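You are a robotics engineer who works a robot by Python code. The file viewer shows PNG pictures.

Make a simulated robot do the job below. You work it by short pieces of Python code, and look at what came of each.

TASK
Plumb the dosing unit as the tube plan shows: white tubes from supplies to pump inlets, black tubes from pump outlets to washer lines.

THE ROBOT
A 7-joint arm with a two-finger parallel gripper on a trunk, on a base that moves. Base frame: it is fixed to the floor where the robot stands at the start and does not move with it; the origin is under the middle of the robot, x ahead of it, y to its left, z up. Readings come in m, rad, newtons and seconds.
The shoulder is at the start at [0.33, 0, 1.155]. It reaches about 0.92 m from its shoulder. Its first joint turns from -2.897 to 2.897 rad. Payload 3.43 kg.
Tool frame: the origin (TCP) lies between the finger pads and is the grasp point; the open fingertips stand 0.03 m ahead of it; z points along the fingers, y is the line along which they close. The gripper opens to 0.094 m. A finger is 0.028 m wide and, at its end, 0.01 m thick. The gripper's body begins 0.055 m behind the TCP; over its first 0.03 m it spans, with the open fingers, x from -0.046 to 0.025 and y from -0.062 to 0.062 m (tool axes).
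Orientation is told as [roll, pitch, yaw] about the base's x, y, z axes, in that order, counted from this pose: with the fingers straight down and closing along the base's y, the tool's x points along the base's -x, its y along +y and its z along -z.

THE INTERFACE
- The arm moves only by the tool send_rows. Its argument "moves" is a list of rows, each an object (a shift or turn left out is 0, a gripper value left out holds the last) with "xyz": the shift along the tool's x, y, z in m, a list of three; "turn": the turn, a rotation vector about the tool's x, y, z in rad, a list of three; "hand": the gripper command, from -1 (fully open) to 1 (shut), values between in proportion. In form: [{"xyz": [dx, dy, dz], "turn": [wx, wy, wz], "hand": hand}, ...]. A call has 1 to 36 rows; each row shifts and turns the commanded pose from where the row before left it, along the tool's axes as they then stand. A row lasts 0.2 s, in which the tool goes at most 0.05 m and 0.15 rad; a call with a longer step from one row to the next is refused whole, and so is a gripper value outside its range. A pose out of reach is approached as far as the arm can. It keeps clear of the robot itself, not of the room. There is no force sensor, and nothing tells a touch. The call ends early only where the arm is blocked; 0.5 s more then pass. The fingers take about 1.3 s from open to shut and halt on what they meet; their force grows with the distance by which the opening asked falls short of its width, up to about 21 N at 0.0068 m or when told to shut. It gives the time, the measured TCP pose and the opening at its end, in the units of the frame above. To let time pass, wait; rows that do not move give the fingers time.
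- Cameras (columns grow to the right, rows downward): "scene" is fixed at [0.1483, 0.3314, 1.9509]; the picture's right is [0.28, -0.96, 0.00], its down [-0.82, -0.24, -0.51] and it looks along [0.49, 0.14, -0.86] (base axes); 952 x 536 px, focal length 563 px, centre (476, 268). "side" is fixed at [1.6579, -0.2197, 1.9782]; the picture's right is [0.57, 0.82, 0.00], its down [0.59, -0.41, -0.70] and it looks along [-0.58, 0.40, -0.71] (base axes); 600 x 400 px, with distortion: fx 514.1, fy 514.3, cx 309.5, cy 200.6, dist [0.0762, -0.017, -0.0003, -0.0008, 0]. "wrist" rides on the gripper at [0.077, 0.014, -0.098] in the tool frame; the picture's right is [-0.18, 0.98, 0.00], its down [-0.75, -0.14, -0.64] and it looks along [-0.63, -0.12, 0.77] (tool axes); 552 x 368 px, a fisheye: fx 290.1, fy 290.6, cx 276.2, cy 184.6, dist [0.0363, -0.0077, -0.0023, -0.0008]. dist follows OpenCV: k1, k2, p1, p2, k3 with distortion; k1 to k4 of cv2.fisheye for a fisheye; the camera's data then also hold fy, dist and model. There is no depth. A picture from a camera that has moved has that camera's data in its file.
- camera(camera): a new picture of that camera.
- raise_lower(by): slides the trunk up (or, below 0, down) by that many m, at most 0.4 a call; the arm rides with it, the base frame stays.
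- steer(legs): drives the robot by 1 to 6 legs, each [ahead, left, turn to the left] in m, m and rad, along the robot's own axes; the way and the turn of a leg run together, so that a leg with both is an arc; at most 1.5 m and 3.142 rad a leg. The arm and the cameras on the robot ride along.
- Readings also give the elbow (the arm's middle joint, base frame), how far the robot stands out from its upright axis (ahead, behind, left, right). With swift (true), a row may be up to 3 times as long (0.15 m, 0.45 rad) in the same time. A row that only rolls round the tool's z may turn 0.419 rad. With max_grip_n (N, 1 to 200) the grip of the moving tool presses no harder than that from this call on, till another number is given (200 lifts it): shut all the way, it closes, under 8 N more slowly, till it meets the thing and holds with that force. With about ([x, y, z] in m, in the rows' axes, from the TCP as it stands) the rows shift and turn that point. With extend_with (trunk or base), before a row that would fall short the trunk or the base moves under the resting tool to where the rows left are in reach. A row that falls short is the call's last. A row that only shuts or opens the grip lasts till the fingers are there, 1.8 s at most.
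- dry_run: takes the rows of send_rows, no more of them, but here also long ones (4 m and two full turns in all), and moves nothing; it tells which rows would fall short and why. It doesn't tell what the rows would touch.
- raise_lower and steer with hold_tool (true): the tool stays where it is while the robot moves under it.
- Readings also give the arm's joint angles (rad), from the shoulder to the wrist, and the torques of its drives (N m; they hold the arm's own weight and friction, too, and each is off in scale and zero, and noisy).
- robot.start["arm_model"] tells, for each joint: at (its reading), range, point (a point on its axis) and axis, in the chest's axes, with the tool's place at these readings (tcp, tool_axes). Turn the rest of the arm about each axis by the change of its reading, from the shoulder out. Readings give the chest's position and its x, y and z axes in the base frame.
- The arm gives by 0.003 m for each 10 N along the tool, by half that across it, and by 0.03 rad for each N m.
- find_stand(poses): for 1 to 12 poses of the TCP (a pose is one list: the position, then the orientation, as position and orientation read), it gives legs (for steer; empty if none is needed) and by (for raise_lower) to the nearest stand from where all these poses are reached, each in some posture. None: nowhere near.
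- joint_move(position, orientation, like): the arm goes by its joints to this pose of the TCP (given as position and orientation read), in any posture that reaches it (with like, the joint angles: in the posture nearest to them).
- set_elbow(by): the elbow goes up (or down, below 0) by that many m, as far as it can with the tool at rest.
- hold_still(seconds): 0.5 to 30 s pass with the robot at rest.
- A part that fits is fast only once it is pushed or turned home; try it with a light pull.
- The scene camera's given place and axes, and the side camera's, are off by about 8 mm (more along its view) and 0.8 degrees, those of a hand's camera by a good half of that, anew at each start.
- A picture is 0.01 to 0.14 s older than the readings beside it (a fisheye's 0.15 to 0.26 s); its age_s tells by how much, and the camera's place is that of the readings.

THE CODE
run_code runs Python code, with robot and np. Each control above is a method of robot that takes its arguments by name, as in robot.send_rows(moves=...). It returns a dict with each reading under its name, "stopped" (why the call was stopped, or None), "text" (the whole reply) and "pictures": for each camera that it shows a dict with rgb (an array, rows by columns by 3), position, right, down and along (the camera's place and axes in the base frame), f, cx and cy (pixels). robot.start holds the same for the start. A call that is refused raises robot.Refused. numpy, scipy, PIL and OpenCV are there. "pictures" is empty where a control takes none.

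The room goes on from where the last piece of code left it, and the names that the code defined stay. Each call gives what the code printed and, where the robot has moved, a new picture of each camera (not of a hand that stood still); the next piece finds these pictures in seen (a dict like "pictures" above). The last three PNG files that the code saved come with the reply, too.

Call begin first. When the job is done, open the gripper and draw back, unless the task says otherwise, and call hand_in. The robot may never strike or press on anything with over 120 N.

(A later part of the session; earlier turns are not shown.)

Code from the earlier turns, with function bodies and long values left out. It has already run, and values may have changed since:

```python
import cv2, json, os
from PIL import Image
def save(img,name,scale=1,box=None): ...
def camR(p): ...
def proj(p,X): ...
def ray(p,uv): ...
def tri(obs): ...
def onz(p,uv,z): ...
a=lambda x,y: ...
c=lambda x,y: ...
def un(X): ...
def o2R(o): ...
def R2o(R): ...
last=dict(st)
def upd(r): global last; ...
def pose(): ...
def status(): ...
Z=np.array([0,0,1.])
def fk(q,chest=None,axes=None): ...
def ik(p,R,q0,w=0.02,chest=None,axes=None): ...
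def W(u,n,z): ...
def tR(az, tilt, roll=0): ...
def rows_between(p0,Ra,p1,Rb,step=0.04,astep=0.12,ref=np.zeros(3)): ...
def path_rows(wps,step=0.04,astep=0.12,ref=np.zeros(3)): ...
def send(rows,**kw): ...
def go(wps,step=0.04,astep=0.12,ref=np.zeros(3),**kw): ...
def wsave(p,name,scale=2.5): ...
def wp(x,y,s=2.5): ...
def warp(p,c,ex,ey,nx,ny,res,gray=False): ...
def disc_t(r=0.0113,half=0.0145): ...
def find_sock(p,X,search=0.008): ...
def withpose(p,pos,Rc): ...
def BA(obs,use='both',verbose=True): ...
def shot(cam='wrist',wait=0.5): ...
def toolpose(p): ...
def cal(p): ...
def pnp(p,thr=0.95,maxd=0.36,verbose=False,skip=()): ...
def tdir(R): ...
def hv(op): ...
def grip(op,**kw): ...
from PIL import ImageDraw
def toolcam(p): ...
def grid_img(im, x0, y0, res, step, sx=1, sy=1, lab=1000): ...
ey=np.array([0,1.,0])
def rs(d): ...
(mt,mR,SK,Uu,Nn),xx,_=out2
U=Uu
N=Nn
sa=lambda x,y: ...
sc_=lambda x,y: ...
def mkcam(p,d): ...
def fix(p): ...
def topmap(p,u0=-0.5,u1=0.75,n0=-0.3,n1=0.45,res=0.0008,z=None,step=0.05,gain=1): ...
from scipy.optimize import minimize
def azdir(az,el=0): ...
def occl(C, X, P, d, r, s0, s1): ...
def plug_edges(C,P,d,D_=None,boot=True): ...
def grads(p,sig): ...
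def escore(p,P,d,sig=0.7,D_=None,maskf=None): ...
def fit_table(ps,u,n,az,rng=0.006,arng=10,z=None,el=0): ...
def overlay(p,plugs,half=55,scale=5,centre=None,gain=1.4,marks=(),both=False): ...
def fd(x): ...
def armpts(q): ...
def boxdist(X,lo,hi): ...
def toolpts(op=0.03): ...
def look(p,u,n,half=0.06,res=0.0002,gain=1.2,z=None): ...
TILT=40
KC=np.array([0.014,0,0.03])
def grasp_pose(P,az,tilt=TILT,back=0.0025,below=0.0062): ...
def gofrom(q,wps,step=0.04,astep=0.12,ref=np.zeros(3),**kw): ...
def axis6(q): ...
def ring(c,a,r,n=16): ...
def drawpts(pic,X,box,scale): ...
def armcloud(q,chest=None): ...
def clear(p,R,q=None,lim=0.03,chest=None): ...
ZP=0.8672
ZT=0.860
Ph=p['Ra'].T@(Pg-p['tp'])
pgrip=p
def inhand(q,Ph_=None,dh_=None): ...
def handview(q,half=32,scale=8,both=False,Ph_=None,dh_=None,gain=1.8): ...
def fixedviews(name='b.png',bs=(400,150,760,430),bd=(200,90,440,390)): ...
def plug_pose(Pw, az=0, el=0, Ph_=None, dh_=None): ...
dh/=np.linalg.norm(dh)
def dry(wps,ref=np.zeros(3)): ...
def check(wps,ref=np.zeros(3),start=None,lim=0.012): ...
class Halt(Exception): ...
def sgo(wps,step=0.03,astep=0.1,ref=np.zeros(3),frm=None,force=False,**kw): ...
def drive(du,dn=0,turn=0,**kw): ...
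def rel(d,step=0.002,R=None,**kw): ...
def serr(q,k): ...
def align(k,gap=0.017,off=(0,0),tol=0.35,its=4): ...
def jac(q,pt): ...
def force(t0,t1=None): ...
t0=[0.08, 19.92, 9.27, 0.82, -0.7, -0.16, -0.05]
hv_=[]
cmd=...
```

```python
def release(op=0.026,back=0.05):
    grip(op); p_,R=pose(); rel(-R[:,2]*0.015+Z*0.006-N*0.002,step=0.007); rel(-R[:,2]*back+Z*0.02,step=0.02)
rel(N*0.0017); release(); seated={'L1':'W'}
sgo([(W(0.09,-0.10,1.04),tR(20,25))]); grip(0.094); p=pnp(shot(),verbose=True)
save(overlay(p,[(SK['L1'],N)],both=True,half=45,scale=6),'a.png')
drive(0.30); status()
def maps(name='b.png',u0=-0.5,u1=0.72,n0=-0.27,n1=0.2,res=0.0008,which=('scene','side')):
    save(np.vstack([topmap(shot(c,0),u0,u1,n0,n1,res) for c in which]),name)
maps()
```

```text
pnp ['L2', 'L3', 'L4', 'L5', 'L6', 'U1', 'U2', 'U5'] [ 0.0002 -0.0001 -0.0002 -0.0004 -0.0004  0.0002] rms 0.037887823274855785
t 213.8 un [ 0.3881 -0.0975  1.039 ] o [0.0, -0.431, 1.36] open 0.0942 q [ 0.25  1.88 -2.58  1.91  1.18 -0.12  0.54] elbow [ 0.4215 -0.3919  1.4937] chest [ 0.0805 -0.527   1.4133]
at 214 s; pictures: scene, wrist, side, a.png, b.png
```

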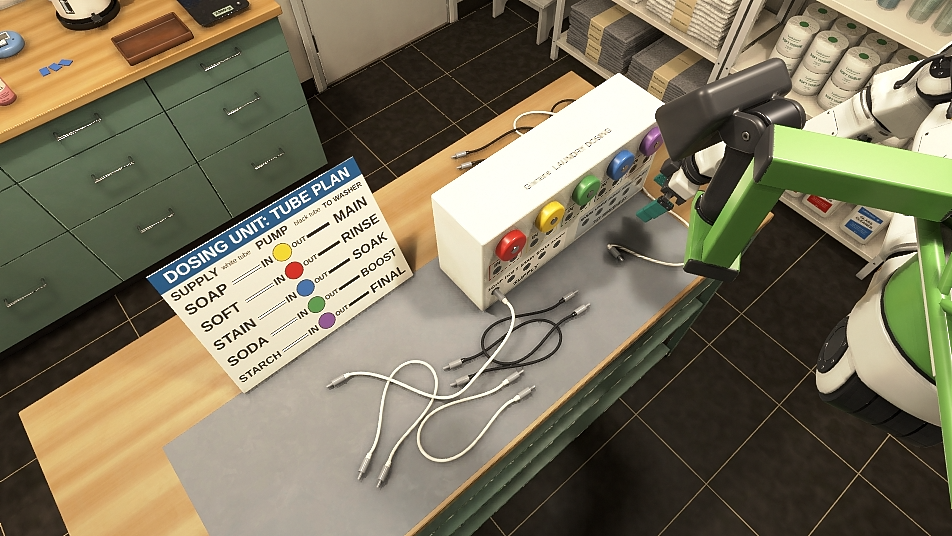

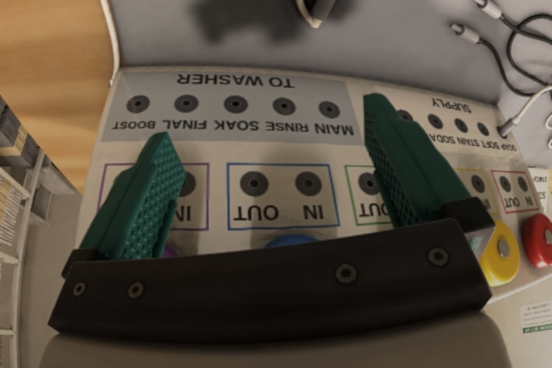

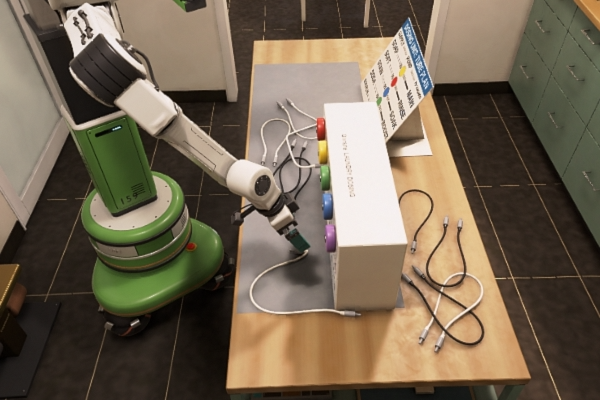

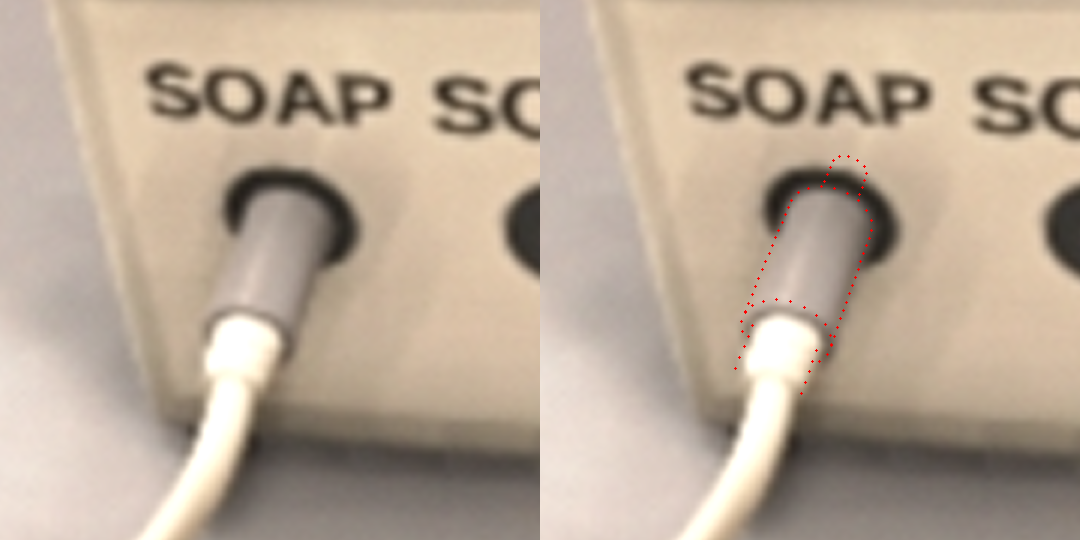

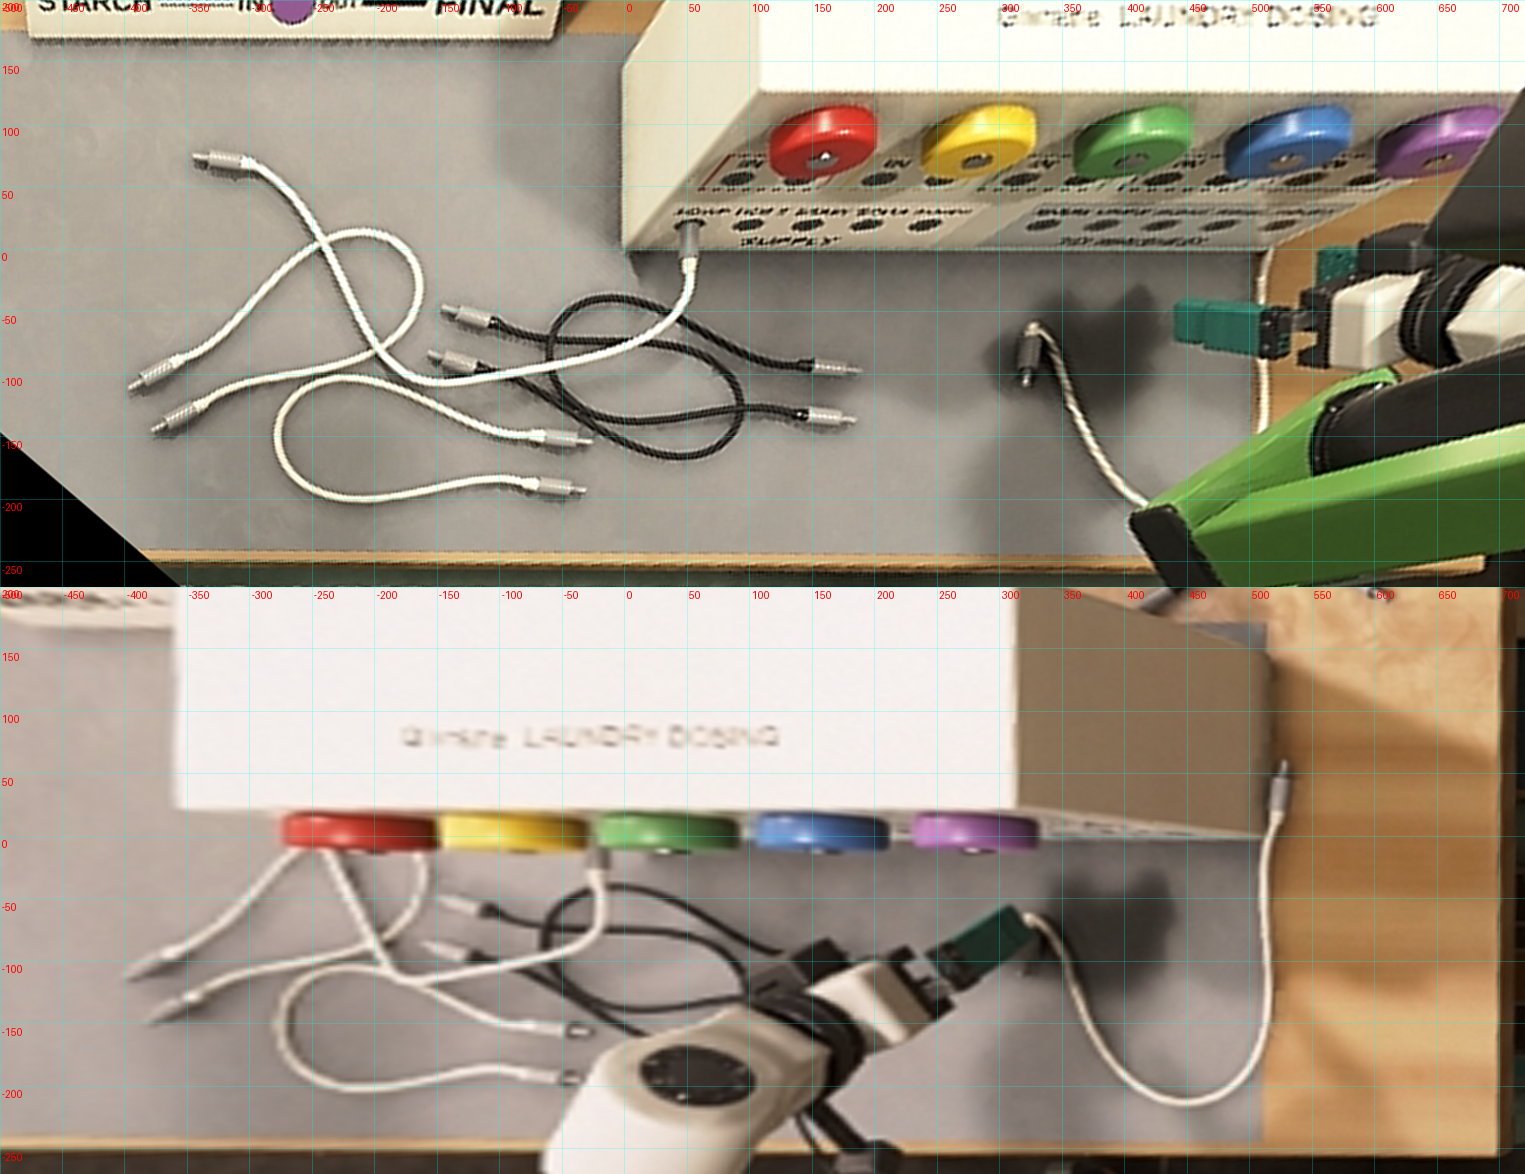

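```python
sgo([(W(0.36,-0.14,1.06),tR(5,15))]); grip(0.03)
drive(0.22); status()
sgo([(W(0.53,-0.11,0.98),tR(0,5))]); p=pnp(shot(),verbose=True); status()
save(look(p,0.52,-0.04,0.1,0.0003,z=0.863),'a.png')
```

```text
t 218.7 un [ 0.5781 -0.1409  1.0612] o [0.0, -0.261, 1.099] open 0.0301 q [ 0.45  1.79 -2.27  2.12  1.15 -0.65  0.74] elbow [ 0.6588 -0.4555  1.4695] chest [ 0.3002 -0.5274  1.4104]
pnp ['L6', 'L7', 'L8', 'L9', 'U8'] [ 0.0013  0.0002 -0.0001  0.      0.0004 -0.0001] rms 0.06493539062973172
t 221.2 un [ 0.5301 -0.1093  0.9813] o [-0.001, -0.088, 1.014] open 0.0301 q [ 0.27  1.56 -2.24  1.94  1.2  -0.9   0.82] elbow [ 0.6454 -0.3873  1.3784] chest [ 0.2999 -0.5279  1.4063]
at 221 s; pictures: scene, wrist, side, a.png
```

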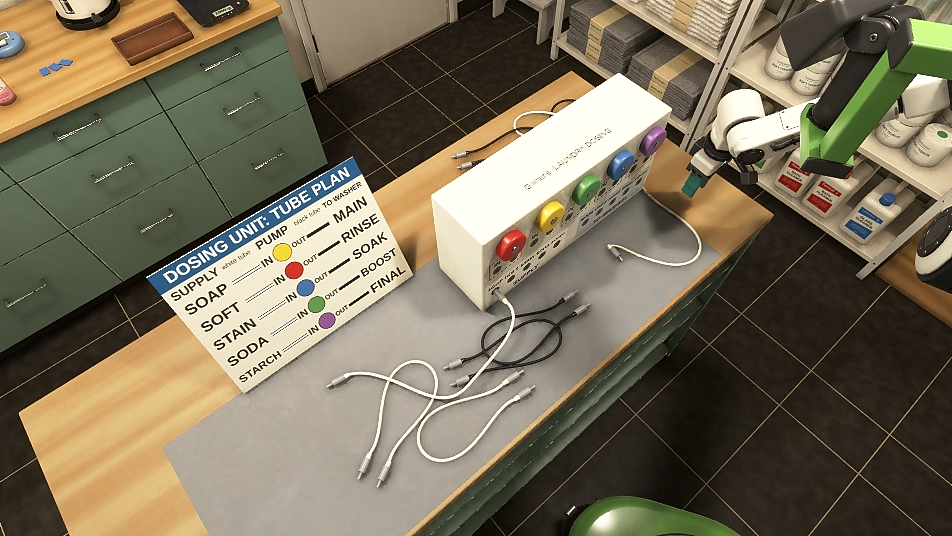

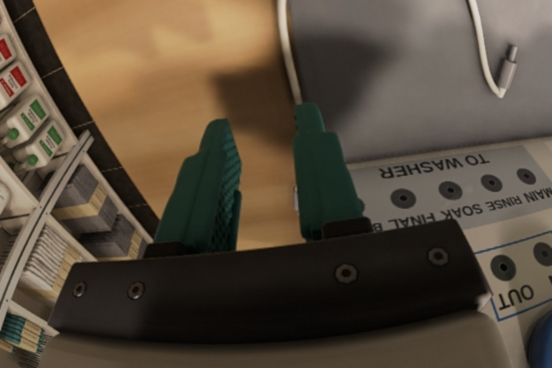

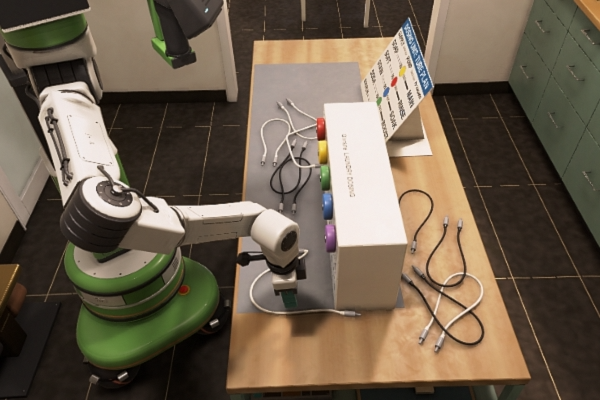

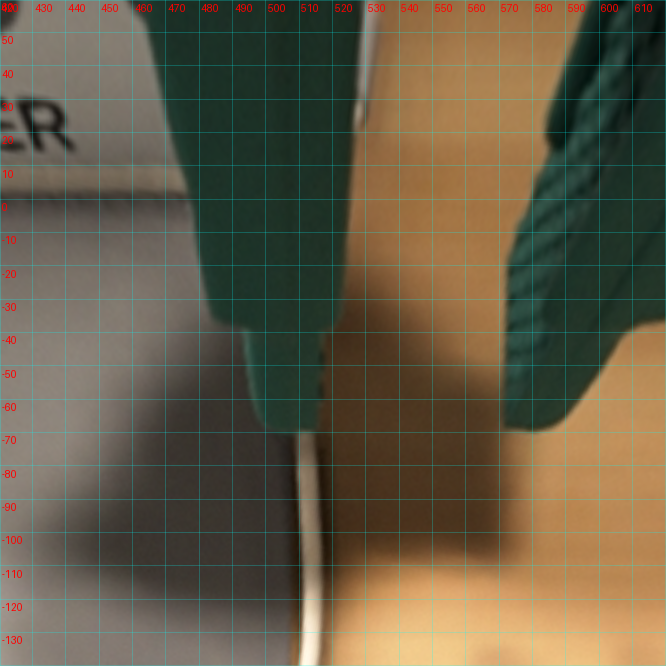

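```python
def tube_pose(u,n,az,tilt=8,z=None):
    R=tR(az,tilt); K=W(u,n,(ZT+0.0006) if z is None else z)-azdir(az)*0.008
    return K-R@KC,R
gp,gR=tube_pose(0.513,-0.078,0)
sgo([(gp+Z*0.015,gR)],frm=p); p=pnp(shot()); sgo([(gp,gR)],frm=p,step=0.005)
grip(0,max_grip_n=10); print('opening',last['opening'])
if 0.002<last['opening']<0.008:
    sgo([(gp+Z*0.01,gR),(gp+Z*0.01+U*0.04-N*0.045,gR),(gp+Z*0.01+U*0.10-N*0.02,gR),(gp+U*0.10-N*0.02+Z*0.001,gR)],step=0.012)
    grip(0.03); sgo([(W(0.61,-0.08,0.99),tR(0,5))]); p=pnp(shot())
    save(look(p,0.58,-0.02,0.1,0.0003),'a.png')
```

```text
opening 0.0051
at 232 s; pictures: scene, wrist, side, a.png
```

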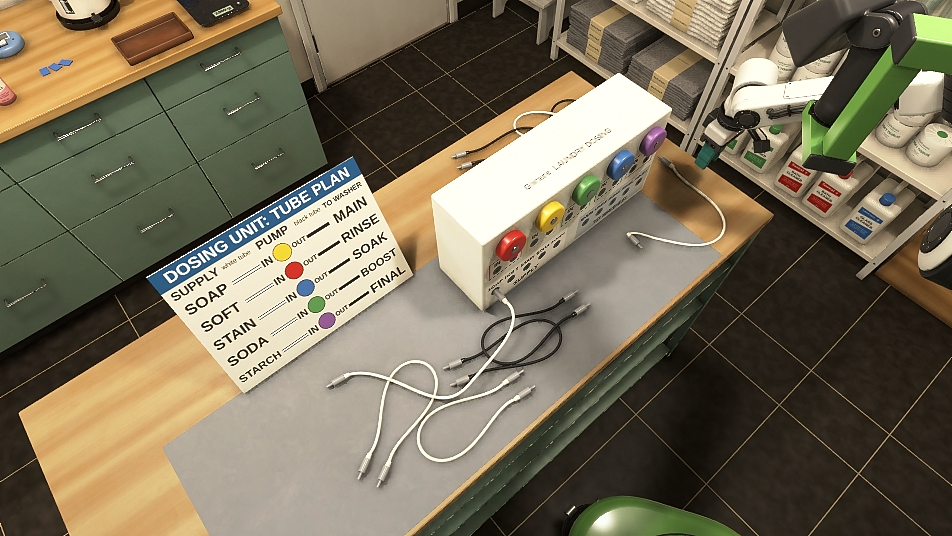

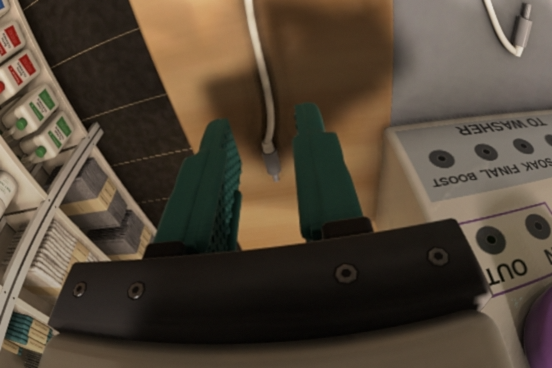

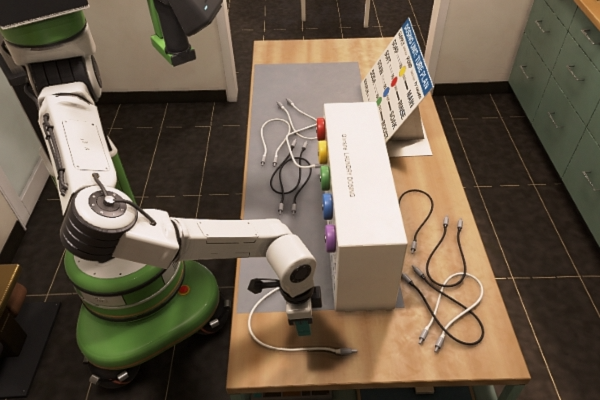

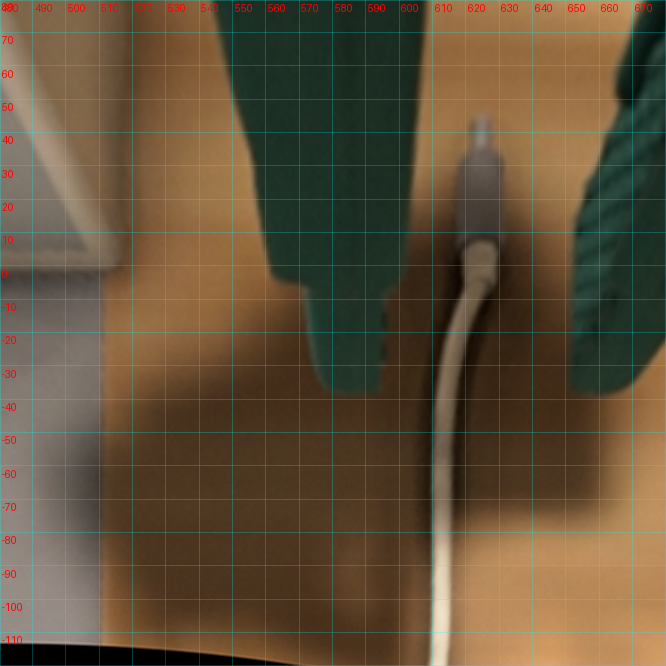

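```python
def finger_mask(p):
    tc=toolcam(p); m=np.zeros((368,552),np.uint8); h=p['open']/2
    for sg in(1,-1):
        for z0,z1,y0,y1 in((0.0,0.031,0.0,0.0125),(-0.06,0.006,-0.0005,0.017)):
            c=np.array([[x,0.0007+sg*(h+y),z] for x in(-0.015,0.015) for y in(y0,y1) for z in np.linspace(z0,z1,4)])
            cv2.fillConvexPoly(m,cv2.convexHull(proj(tc,c).round().astype(np.int32)),1)
    return cv2.dilate(m,np.ones((3,3),np.uint8))
def mk_maskf(p):
    if '_m' not in p: p['_m']=finger_mask(p)
    def f(X):
        uv=proj(p,X).round().astype(int); ok=(uv[:,0]>1)&(uv[:,0]<550)&(uv[:,1]>1)&(uv[:,1]<366)
        ok[ok]=p['_m'][uv[ok,1],uv[ok,0]]==0
        if ok.sum()<3: ok[:]=True
        return ok
    return f
def fit5(ps,x0,free=False,rng=2.0):
    # x: u,n,z in mm, az, el
    mf=[mk_maskf(p) for p in ps]; x0=np.array(x0,float)
    def f(x,sig):
        pr=0 if free else 0.002*((x[2]-x0[2])/1.0)**2+0.001*(x[4]/1.5)**2
        return pr-sum(escore(p,W(*(x[:3]/1000)),azdir(x[3],x[4]),sig,None,m) for p,m in zip(ps,mf))/len(ps)
    rs_=np.random.RandomState(0); c=[x0]+[x0+rs_.uniform(-1,1,5)*[rng,rng,rng if free else 0,5,5 if free else 0] for _ in range(80)]
    c=sorted(c,key=lambda x:f(x,1.1))[:3]+[x0]
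    b=min((minimize(f,x,args=(0.8,),method='Nelder-Mead',options=dict(initial_simplex=x+np.vstack([np.zeros(5),np.diag([.6,.6,.4,2,1.])]),xatol=.05,fatol=1e-4,maxfev=250)) for x in c),key=lambda s:s.fun)
    return b.x,-b.fun
def xP(x): return W(*(np.array(x[:3])/1000)),azdir(x[3],x[4])
def showfit(ps,x,name='a.png',half=42,scale=5):
    ims=[]
    for p in ps:
        c=proj(p,xP(x)[0]-0.012*xP(x)[1])[0].round().astype(int); pa=p['rgb'][max(0,c[1]-25):c[1]+25,max(0,c[0]-25):c[0]+25]
        g=min(3,215/np.percentile(pa,97)) if pa.size else 1
        ims.append(overlay(p,[xP(x)],half=half,scale=scale,both=True,gain=g))
    save(np.hstack(ims),name)
def peek(u,n,az,tilt=5,h=0.095,fwd=0.005,via=(),z=None,op=0.03):
    z=ZP if z is None else z
    if abs(last['opening']-op)>0.002: grip(op)
    R=tR(az,tilt); sgo(list(via)+[(W(u,n,z+h)+azdir(az)*fwd,R)]); return pnp(shot())
def pregrasp(pA,x,up=0.022,tilt=None,free=False):
    P_,d_=xP(x); gp,gR=grasp_pose(P_,x[3],tilt or TILT)
    sgo([(gp+Z*(up+0.02),gR),(gp+Z*up,gR)]); pB=pnp(shot())
    x2,sc=fit5([pA,pB],x,free); print('fit2',x2.round(1),round(sc,3)); showfit([pA,pB],x2); return pB,x2
pA=peek(0.624,0.03,0); f=fit_table([pA],0.624,0.03,-2,0.0045,5); print(f)
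pB,x=pregrasp(pA,[f[0]*1000,f[1]*1000,ZP*1000,f[2],0]); status()
```

```text
near: {'unit-wrist': 0.011}
(np.float64(0.6246242866512989), np.float64(0.02991447424384944), np.float64(-1.2834762392877876), np.float64(0.15167295556971014))
fit2 [624.3  29.8 867.4  -1.3   0. ] 0.146
t 236.6 un [ 0.6252 -0.0028  0.9158] o [-0.004, -0.694, 0.999] open 0.0304 q [ 0.41  1.07 -2.04  1.42  0.67 -0.45  0.59] elbow [ 0.608  -0.4449  1.2188] chest [ 0.2999 -0.5274  1.4097]
at 237 s; pictures: scene, wrist, side, a.png
```

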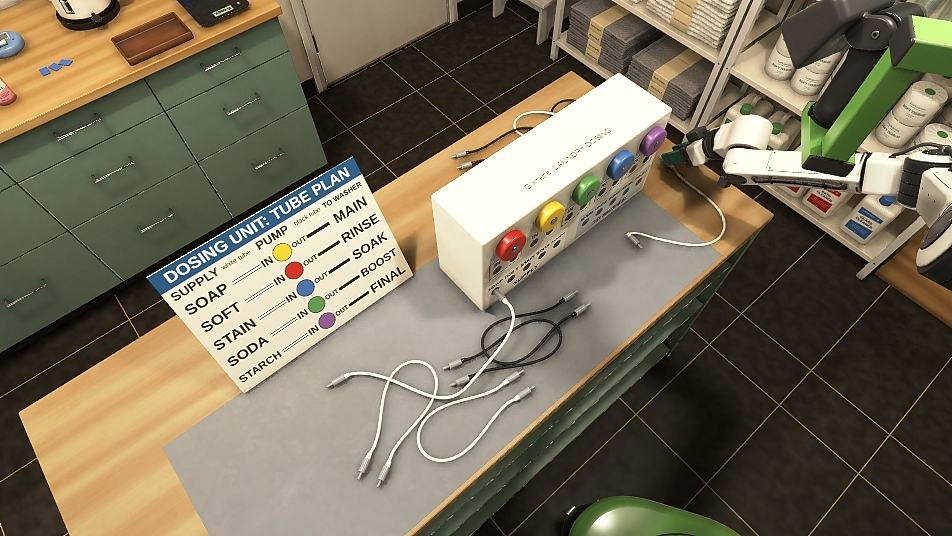

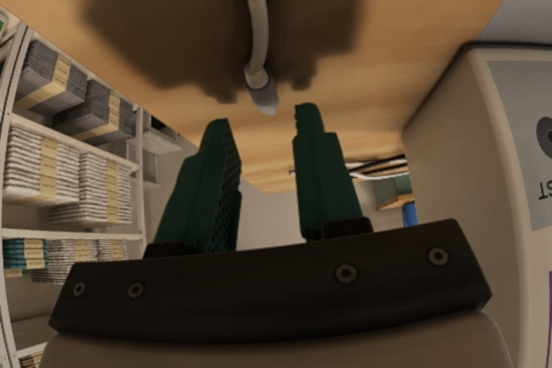

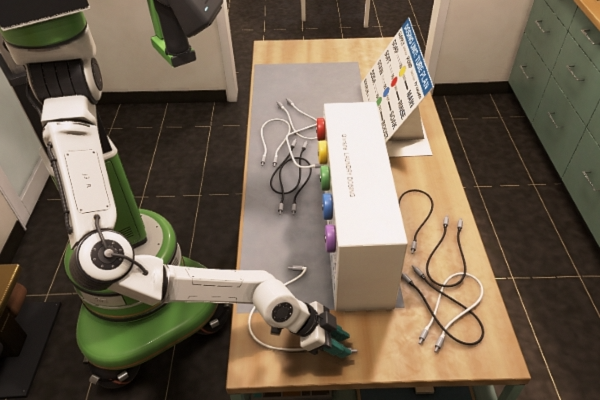

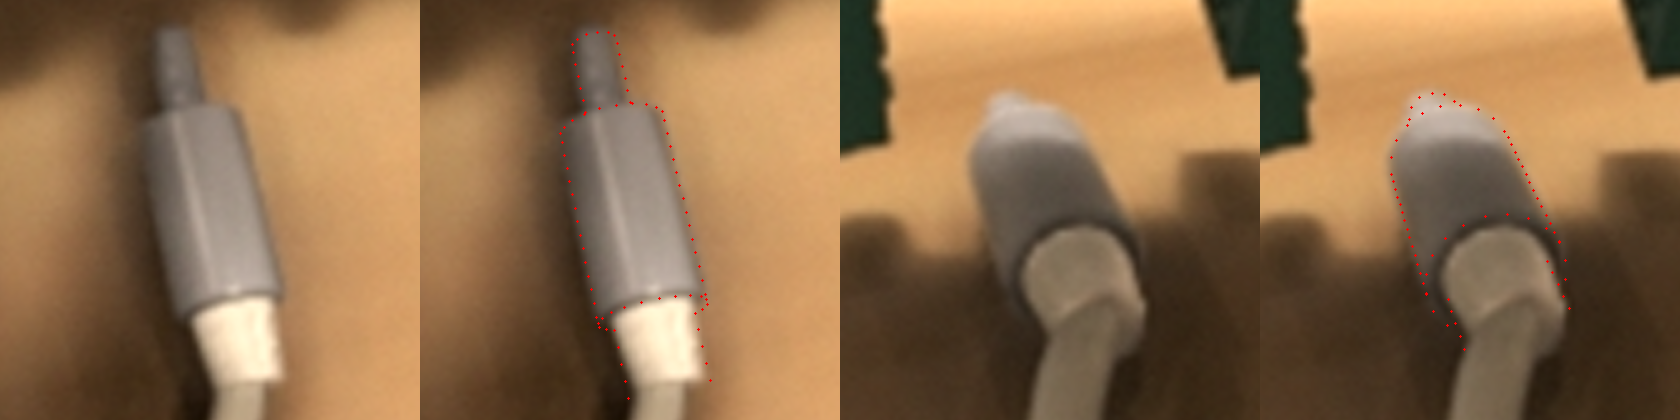

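```python
def take(pB,x,tilt=None,below=0.0058,lift=0.03,name='a.png'):
    global Ph,dh,pgrip
    P_,d_=xP(x); gp,gR=grasp_pose(P_,x[3],tilt or TILT,below=below)
    if abs(x[4])>0.5:
        gR=tR(x[3],(tilt or TILT)+x[4]); R1=tR(x[3],tilt or TILT); Ph0=R1.T@(P_-gp); gp=P_-gR@Ph0
    gp=gp-gR@np.array([0,0.0007,0])
    gofrom(pB,[(gp+Z*0.008,gR),(gp,gR)],step=0.007); p0=pnp(shot())
    Ph=p0['Ra'].T@(P_-p0['tp']); dh=p0['Ra'].T@d_; print('Ph',Ph,'dh',dh)
    v0=handview(p0,gain=1.4,scale=6)
    grip(0,max_grip_n=200); print('opening',last['opening'])
    Ph[1]=0.0007; dh[1]=0; dh/=np.linalg.norm(dh)
    pgrip=pnp(shot()); v1=handview(pgrip,gain=1.4,scale=6)
    if not 0.0115<last['opening']<0.0142: save(np.hstack([v0,v1]),name); raise Halt('odd opening')
    rel(Z*lift,step=0.01); p=pnp(shot()); save(np.hstack([v0,v1,handview(p,gain=1.4,scale=6,both=True)]),name); return p
p=take(pB,x)
sgo([plug_pose(W(0.60,-0.03,1.05),0,0),plug_pose(W(0.56,-0.05,1.25),0,15),plug_pose(W(0.56,-0.06,1.43),0,35)],step=0.02,astep=0.05,ref=Ph); upd(robot.hold_still(seconds=2)); status()
```

```text
Ph [-0.0069  0.0006  0.0407] dh [-0.7639  0.006   0.6453]
opening 0.0125
t 250.5 un [ 0.5616 -0.1027  1.4332] o [-0.004, -1.315, 1.019] open 0.0126 q [ 0.9   1.48 -1.45  2.45  0.68 -0.67  0.96] elbow [ 0.6613 -0.6115  1.3822] chest [ 0.2991 -0.5278  1.4151]
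at 251 s; pictures: scene, wrist, side, a.png
```

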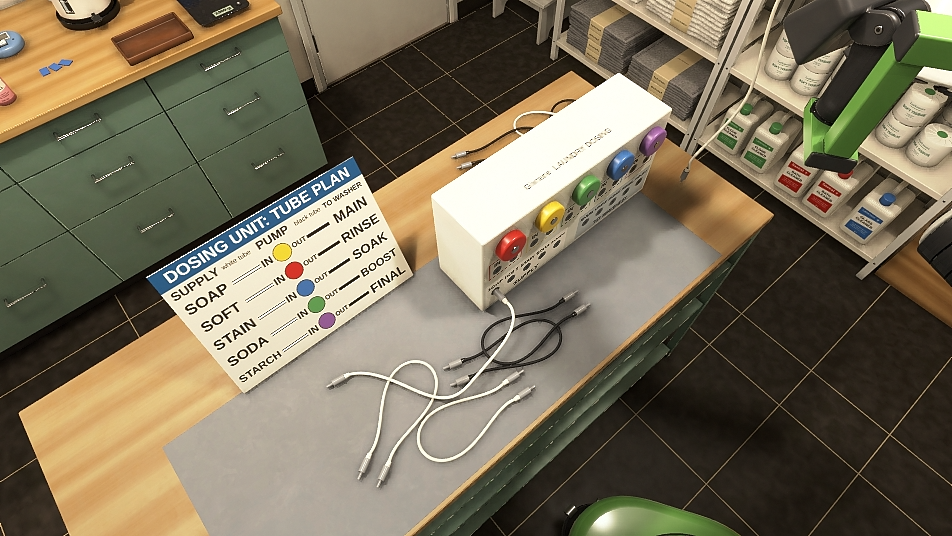

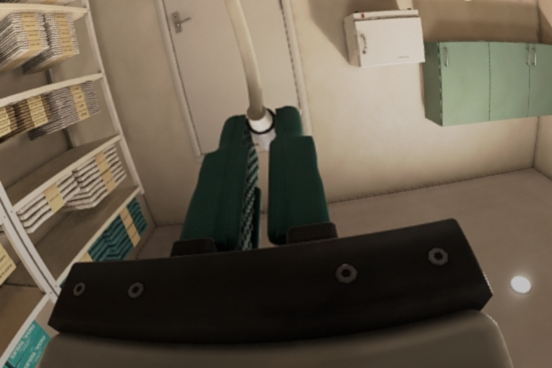

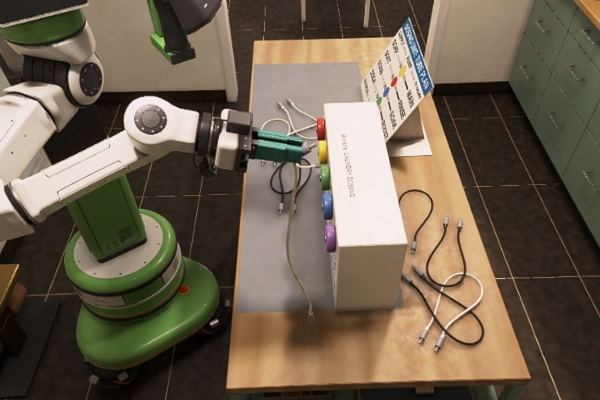

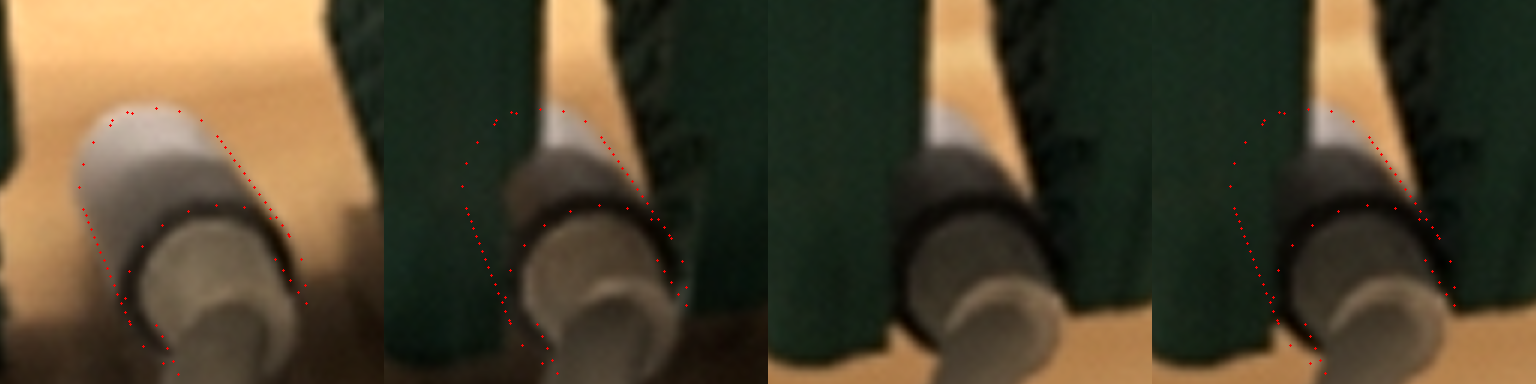

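```python
sgo([plug_pose(W(0.62,-0.11,1.42),-10,35)],step=0.005,astep=0.02,ref=Ph); upd(robot.hold_still(seconds=3))
sgo([plug_pose(W(0.61,-0.11,1.36),-10,30),plug_pose(W(0.55,-0.11,1.24),-5,15),plug_pose(W(0.45,-0.11,1.10),0,0),plug_pose(W(0.33,-0.10,0.98),0,0)],step=0.015,astep=0.05,ref=Ph); status()
drive(-0.2,hold_tool=True)
sgo([plug_pose(SK['L5']-N*0.06+Z*0.01),plug_pose(SK['L5']-N*0.03)],step=0.015,astep=0.05,ref=Ph); p=pnp(shot(),verbose=True); status()
save(handview(p,both=True,gain=1.4,scale=6),'a.png')
```

```text
t 270.2 un [ 0.3283 -0.1325  1.007 ] o [0.006, -0.702, 1.006] open 0.0124 q [ 0.6   0.86 -2.36  2.28 -0.04 -1.22  1.09] elbow [ 0.5644 -0.5098  1.1527] chest [ 0.2991 -0.5278  1.4139]
pnp ['L2', 'L3', 'L4', 'L6', 'L7', 'L8', 'L9', 'U2', 'U9'] [ 0.0006  0.0002 -0.0002 -0.0003 -0.0001  0.0003] rms 0.029576607781427344
t 279.2 un [ 0.2121 -0.0617  0.9442] o [0.008, -0.702, 1.004] open 0.0124 q [ 0.54  0.87 -2.2   1.93  0.11 -0.89  0.98] elbow [ 0.3675 -0.4886  1.1597] chest [ 0.1012 -0.5281  1.4142]
at 279 s; pictures: scene, wrist, side, a.png
```

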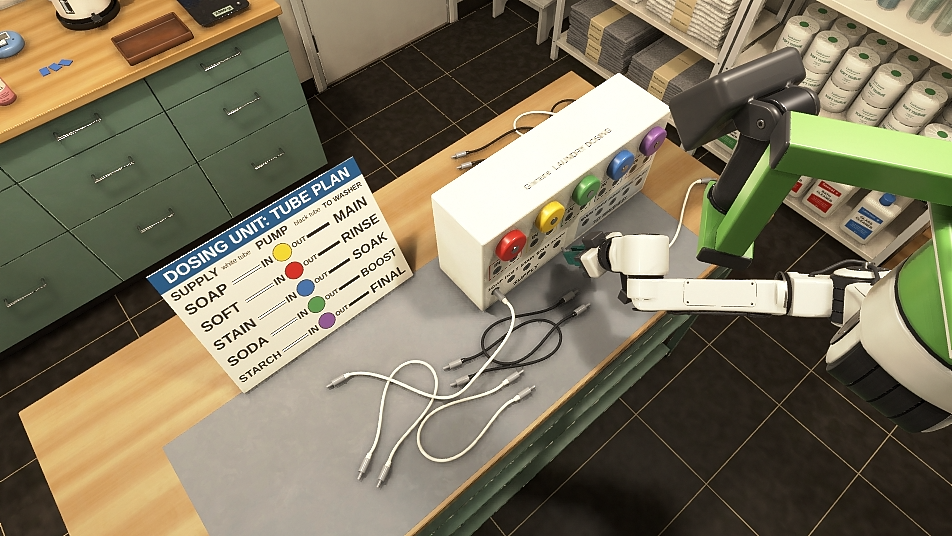

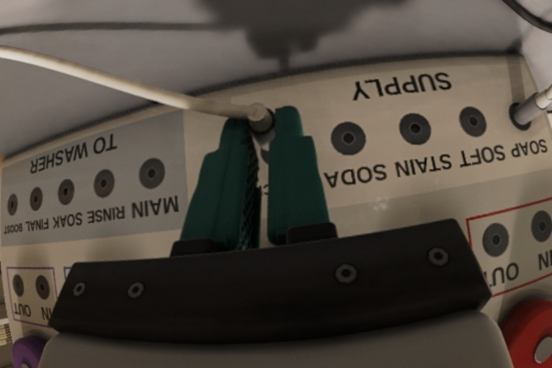

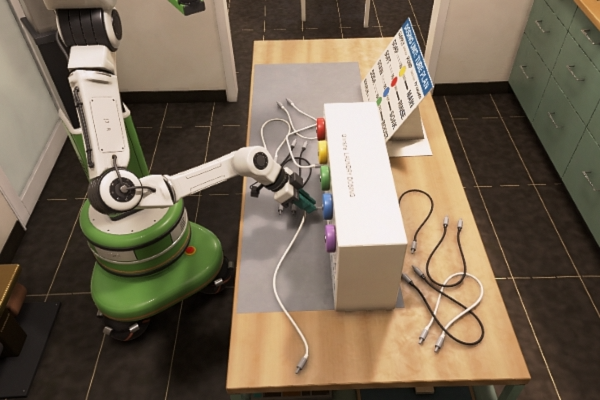

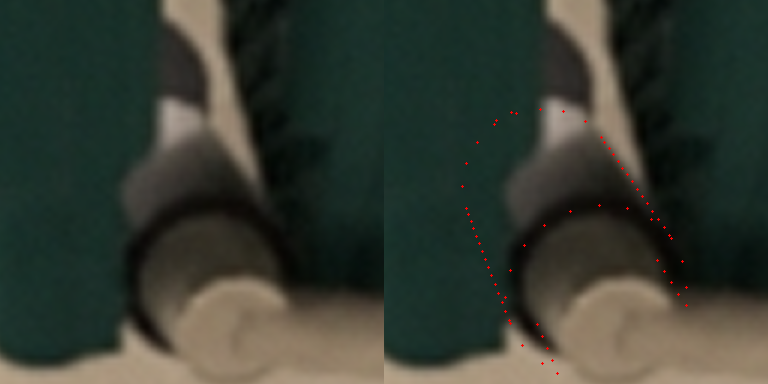

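```python
def adjust(front=0,rear=None,side=0):
    # offsets of the seen edges over the overlay, in source pixels (up, left positive)
    global Ph,dh
    up=np.cross(dh,ey); up*=np.sign(-up[2]); hf=front*0.00057; hr=hf if rear is None else (rear+1.0)*0.00049
    Ph=Ph+up*hf+ey*side*0.0005; dh=dh+up*(hf-hr)/0.026; dh/=np.linalg.norm(dh); print('Ph',Ph,'pitch change',round(np.degrees((hf-hr)/0.026),1))
def insert(k,col,off=(0,0),top=7.0,name='a.png',let_go=True):
    global cmd,t0
    p=align(k,off=off); cmd=serr(p,k)[1]; t0=np.array(last['joint torques']); V=[handview(p,gain=1.6,scale=5)]
    def to(c):
        global cmd
        rel(N*(c-cmd)/1000); cmd=c; q=pnp(shot()); e=serr(q,k); F=force(t0); print(' cmd',round(cmd,1),'meas',e.round(1),q['nsock'],last['opening'],'F',F); return q,e,F
    q,e,F=to(-6.0); V.append(handview(q,gain=1.6,scale=5))
    if e[1]<-9.6 or F[1]>7: save(np.hstack(V),name); raise Halt('did not enter')
    q,e,F=to(1.0)
    if e[1]<-7.5: V.append(handview(q,gain=1.6,scale=5)); save(np.hstack(V),name); raise Halt('stuck early')
    q,e,F=to(5.0)
    while cmd<top or (e[1]<-1.2 and cmd<10 and F[1]<26): q,e,F=to(cmd+2)
    V.append(handview(q,gain=1.6,scale=5))
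    if e[1]<-1.5: save(np.hstack(V),name); raise Halt('not home')
    home=e[1]; q,e,F=to(home-1.5); V.append(handview(q,gain=1.6,scale=5))
    if F[1]>-2.5 and e[1]>home-1.0: q,e,F=to(cmd-1.2)
    save(np.hstack(V),name)
    if e[1]<home-1.2: raise Halt('came out on the pull')
    rel(N*(home+0.3-cmd)/1000); seated[k]=col; print('SEATED',k,seated)
    if let_go: release()
adjust(1.6,1.5)
insert('L5','W')
```

```text
Ph [-0.0075  0.0007  0.04  ] pitch change -0.7
 align L5 [  0.26 -30.02   2.09] ang 0.65 n 9
 align L5 [  0.99 -16.93   0.07] ang 0.04 n 9
 align L5 [  0.21 -16.82  -0.12] ang 0.06 n 9
 cmd -6.0 meas [-0.1 -7.8 -0.1] 9 0.0125 F [1.2 4.1 0.1]
 cmd 1.0 meas [-0.  -3.  -0.5] 8 0.0125 F [ 1.6 12.7  0. ]
 cmd 5.0 meas [-0.1 -1.9 -0.5] 8 0.0125 F [ 1.1 17.2 -0.7]
 cmd 7.0 meas [-0.  -1.8 -0.5] 8 0.0125 F [ 1.6 24.  -1.6]
 cmd 9.0 meas [-0.1  0.  -0.3] 8 0.0123 F [ 0.9 26.  -2.6]
 cmd -1.5 meas [-0.1  0.   0.6] 8 0.0122 F [ 1.1 -3.1 -0.8]
SEATED L5 {'L1': 'W', 'L5': 'W'}
at 295 s; pictures: scene, wrist, side, a.png
```

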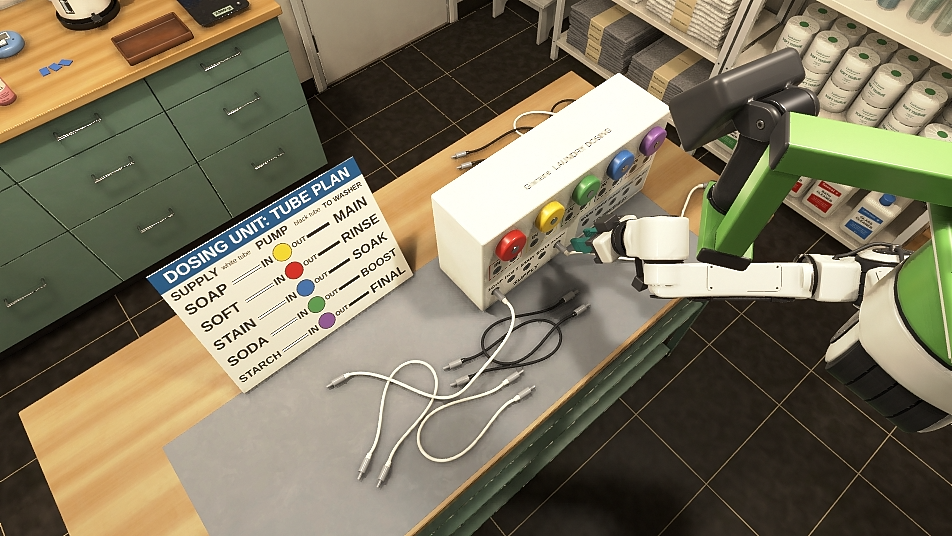

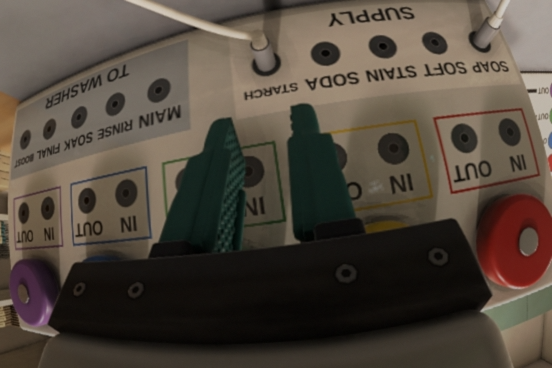

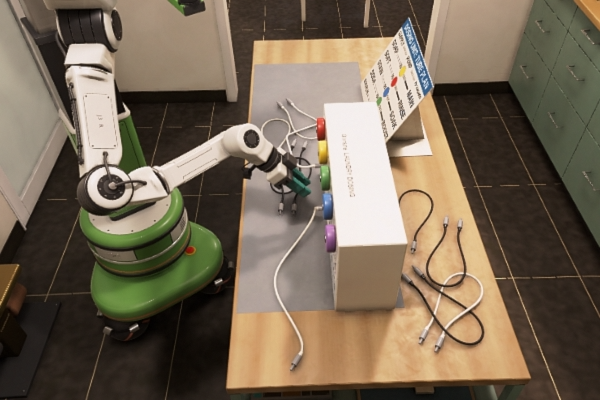

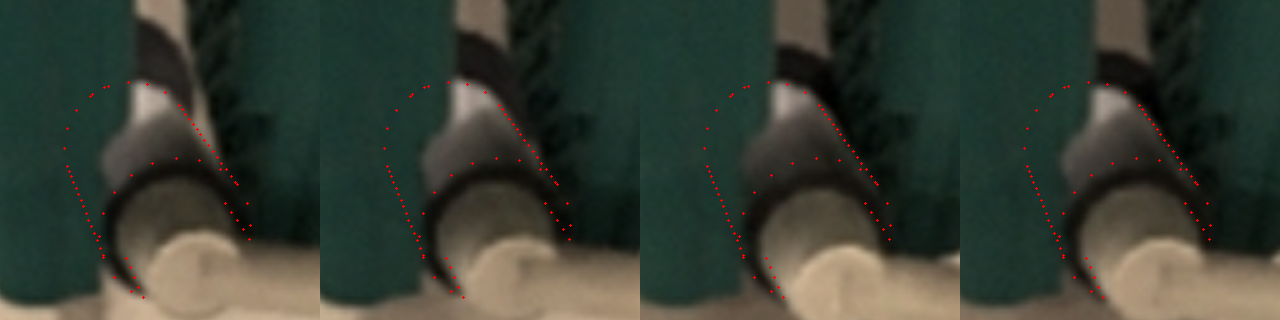

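```python
def gapview(p,k,res=0.0001,gain=1.5):
    # rectify on the plane through the plug axis that faces the camera; n runs left to right
    v=p['position']-SK[k]; v=v-(v@N)*N; v/=np.linalg.norm(v); w=np.cross(v,N)
    if w[2]>0: w=-w
    im=warp(p,SK[k]-N*0.015,N,w,560,300,res); im=im*min(3,225/np.percentile(im,97))
    I=Image.fromarray(np.clip(im,0,255).astype(np.uint8)); d=ImageDraw.Draw(I)
    m=lambda X:( (lambda Y:(279.5+((Y-SK[k])@N+0.015)/res,149.5+((Y-SK[k])@w)/res))(p['position']+(X-p['position'])*((SK[k]-p['position'])@v)/((X-p['position'])@v)) )
    X,_,_=plug_edges(np.asarray(p['position']),SK[k],N)
    for x_ in X:
        if (x_-SK[k])@N<1e-4: a,b=m(x_); d.ellipse([a-1,b-1,a+1,b+1],fill=(255,0,0))
    d.text((4,4),k,fill=(0,255,255)); return np.array(I)
grip(0.06)
sgo([(W(0.25,-0.11,1.0),tR(35,15)),(W(0.25,-0.105,0.985),tR(62,15))]); p=pnp(shot(),verbose=True); a1=gapview(p,'L5')
sgo([(W(0.07,-0.105,0.985),tR(62,15))]); p=pnp(shot(),verbose=True); a2=gapview(p,'L1')
save(np.hstack([a1,a2]),'a.png',1.4)
```

```text
pnp ['L3', 'L4', 'L6', 'L7'] [ 0.0003  0.0001  0.0003 -0.     -0.0002  0.0002] rms 0.024455256249169405
pnp ['L3', 'L4', 'U3'] [ 0.0007  0.0005  0.0004  0.0001 -0.0004  0.0001] rms 0.042467402515367535
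at 301 s; pictures: scene, wrist, side, a.png
```

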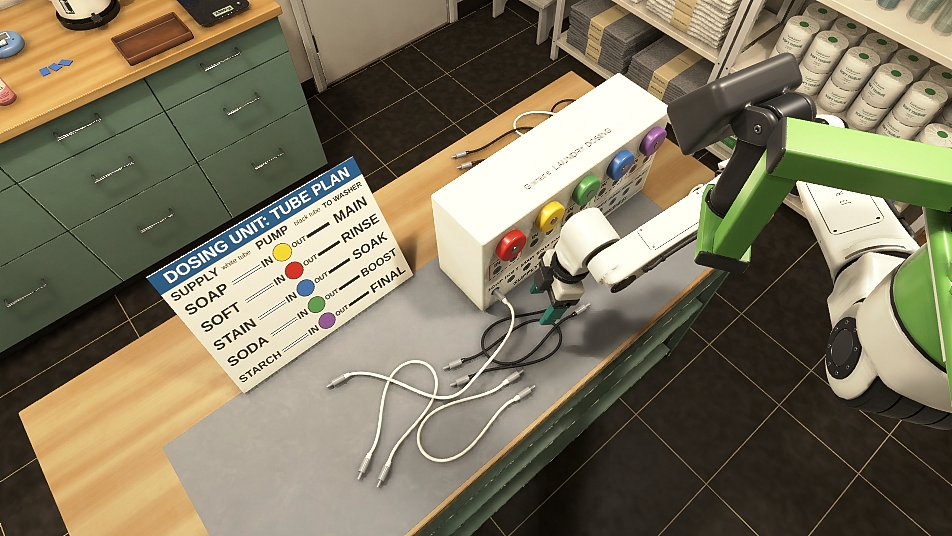

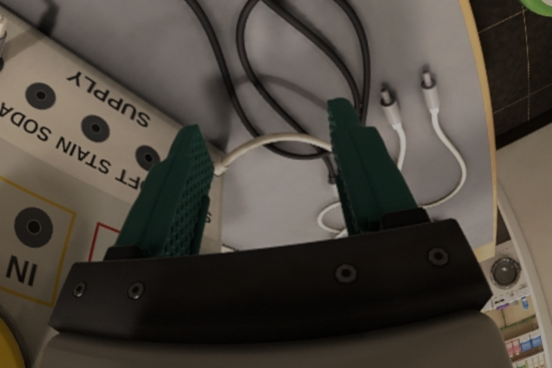

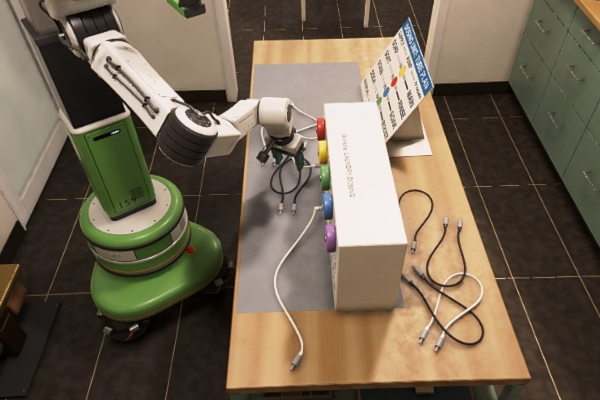

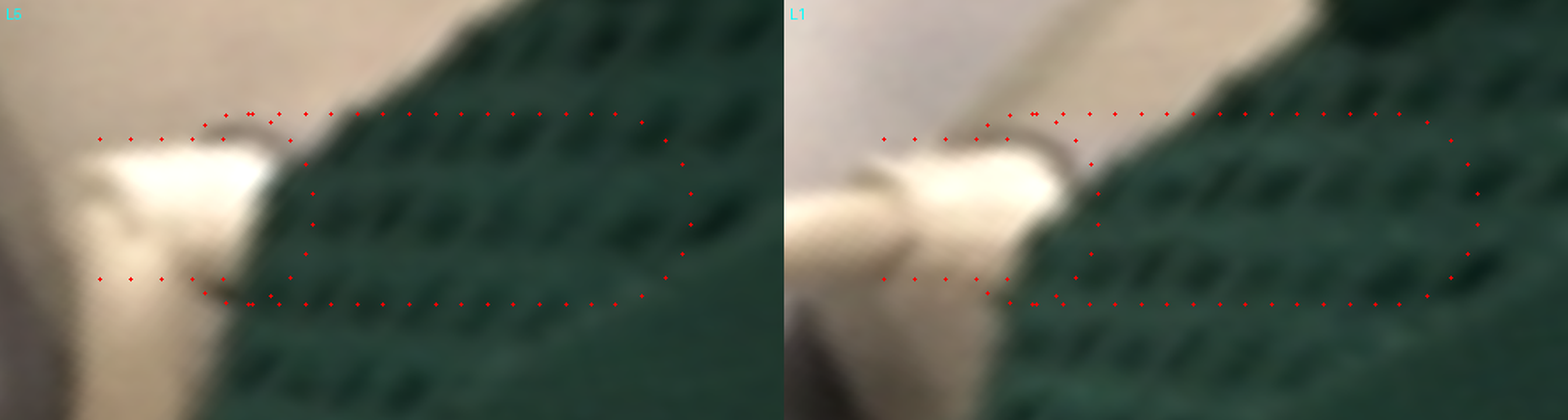

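```python
grip(0.0); p=pnp(shot(),verbose=True); a2=gapview(p,'L1')
sgo([(W(0.25,-0.105,0.985),tR(62,15))]); p=pnp(shot(),verbose=True); a1=gapview(p,'L5')
save(np.hstack([a1,a2]),'b.png',1.2)
for n_,az in((-0.136,-96),(-0.0975,-96)):
    gp,gR=grasp_pose(W(0.171,n_,ZP),az); print(check([(W(0.2,-0.14,1.0),tR(0,5)),(W(0.175,n_,0.97),tR(az,5)),(gp,gR)]))
```

```text
pnp ['L2', 'L3', 'L4', 'U3'] [ 0.0007  0.0003  0.0003  0.0003 -0.0001  0.0001] rms 0.05151930090047408
pnp ['L6', 'L7'] [ 0.0003 -0.0006 -0.     -0.0001 -0.0001 -0.0001] rms 0.024348598217872816
('every row is in reach', {}, array([-0.2219,  0.8816, -2.0699,  1.6999,  0.6177, -1.9608,  2.891 ]))
('every row is in reach', {'pumps-body': 0.005, 'pumps-wrist': 0.005}, array([-0.3232,  0.9307, -2.0182,  1.5758,  0.6847, -1.8911,  2.8559]))
at 305 s; pictures: scene, wrist, side, b.png
```

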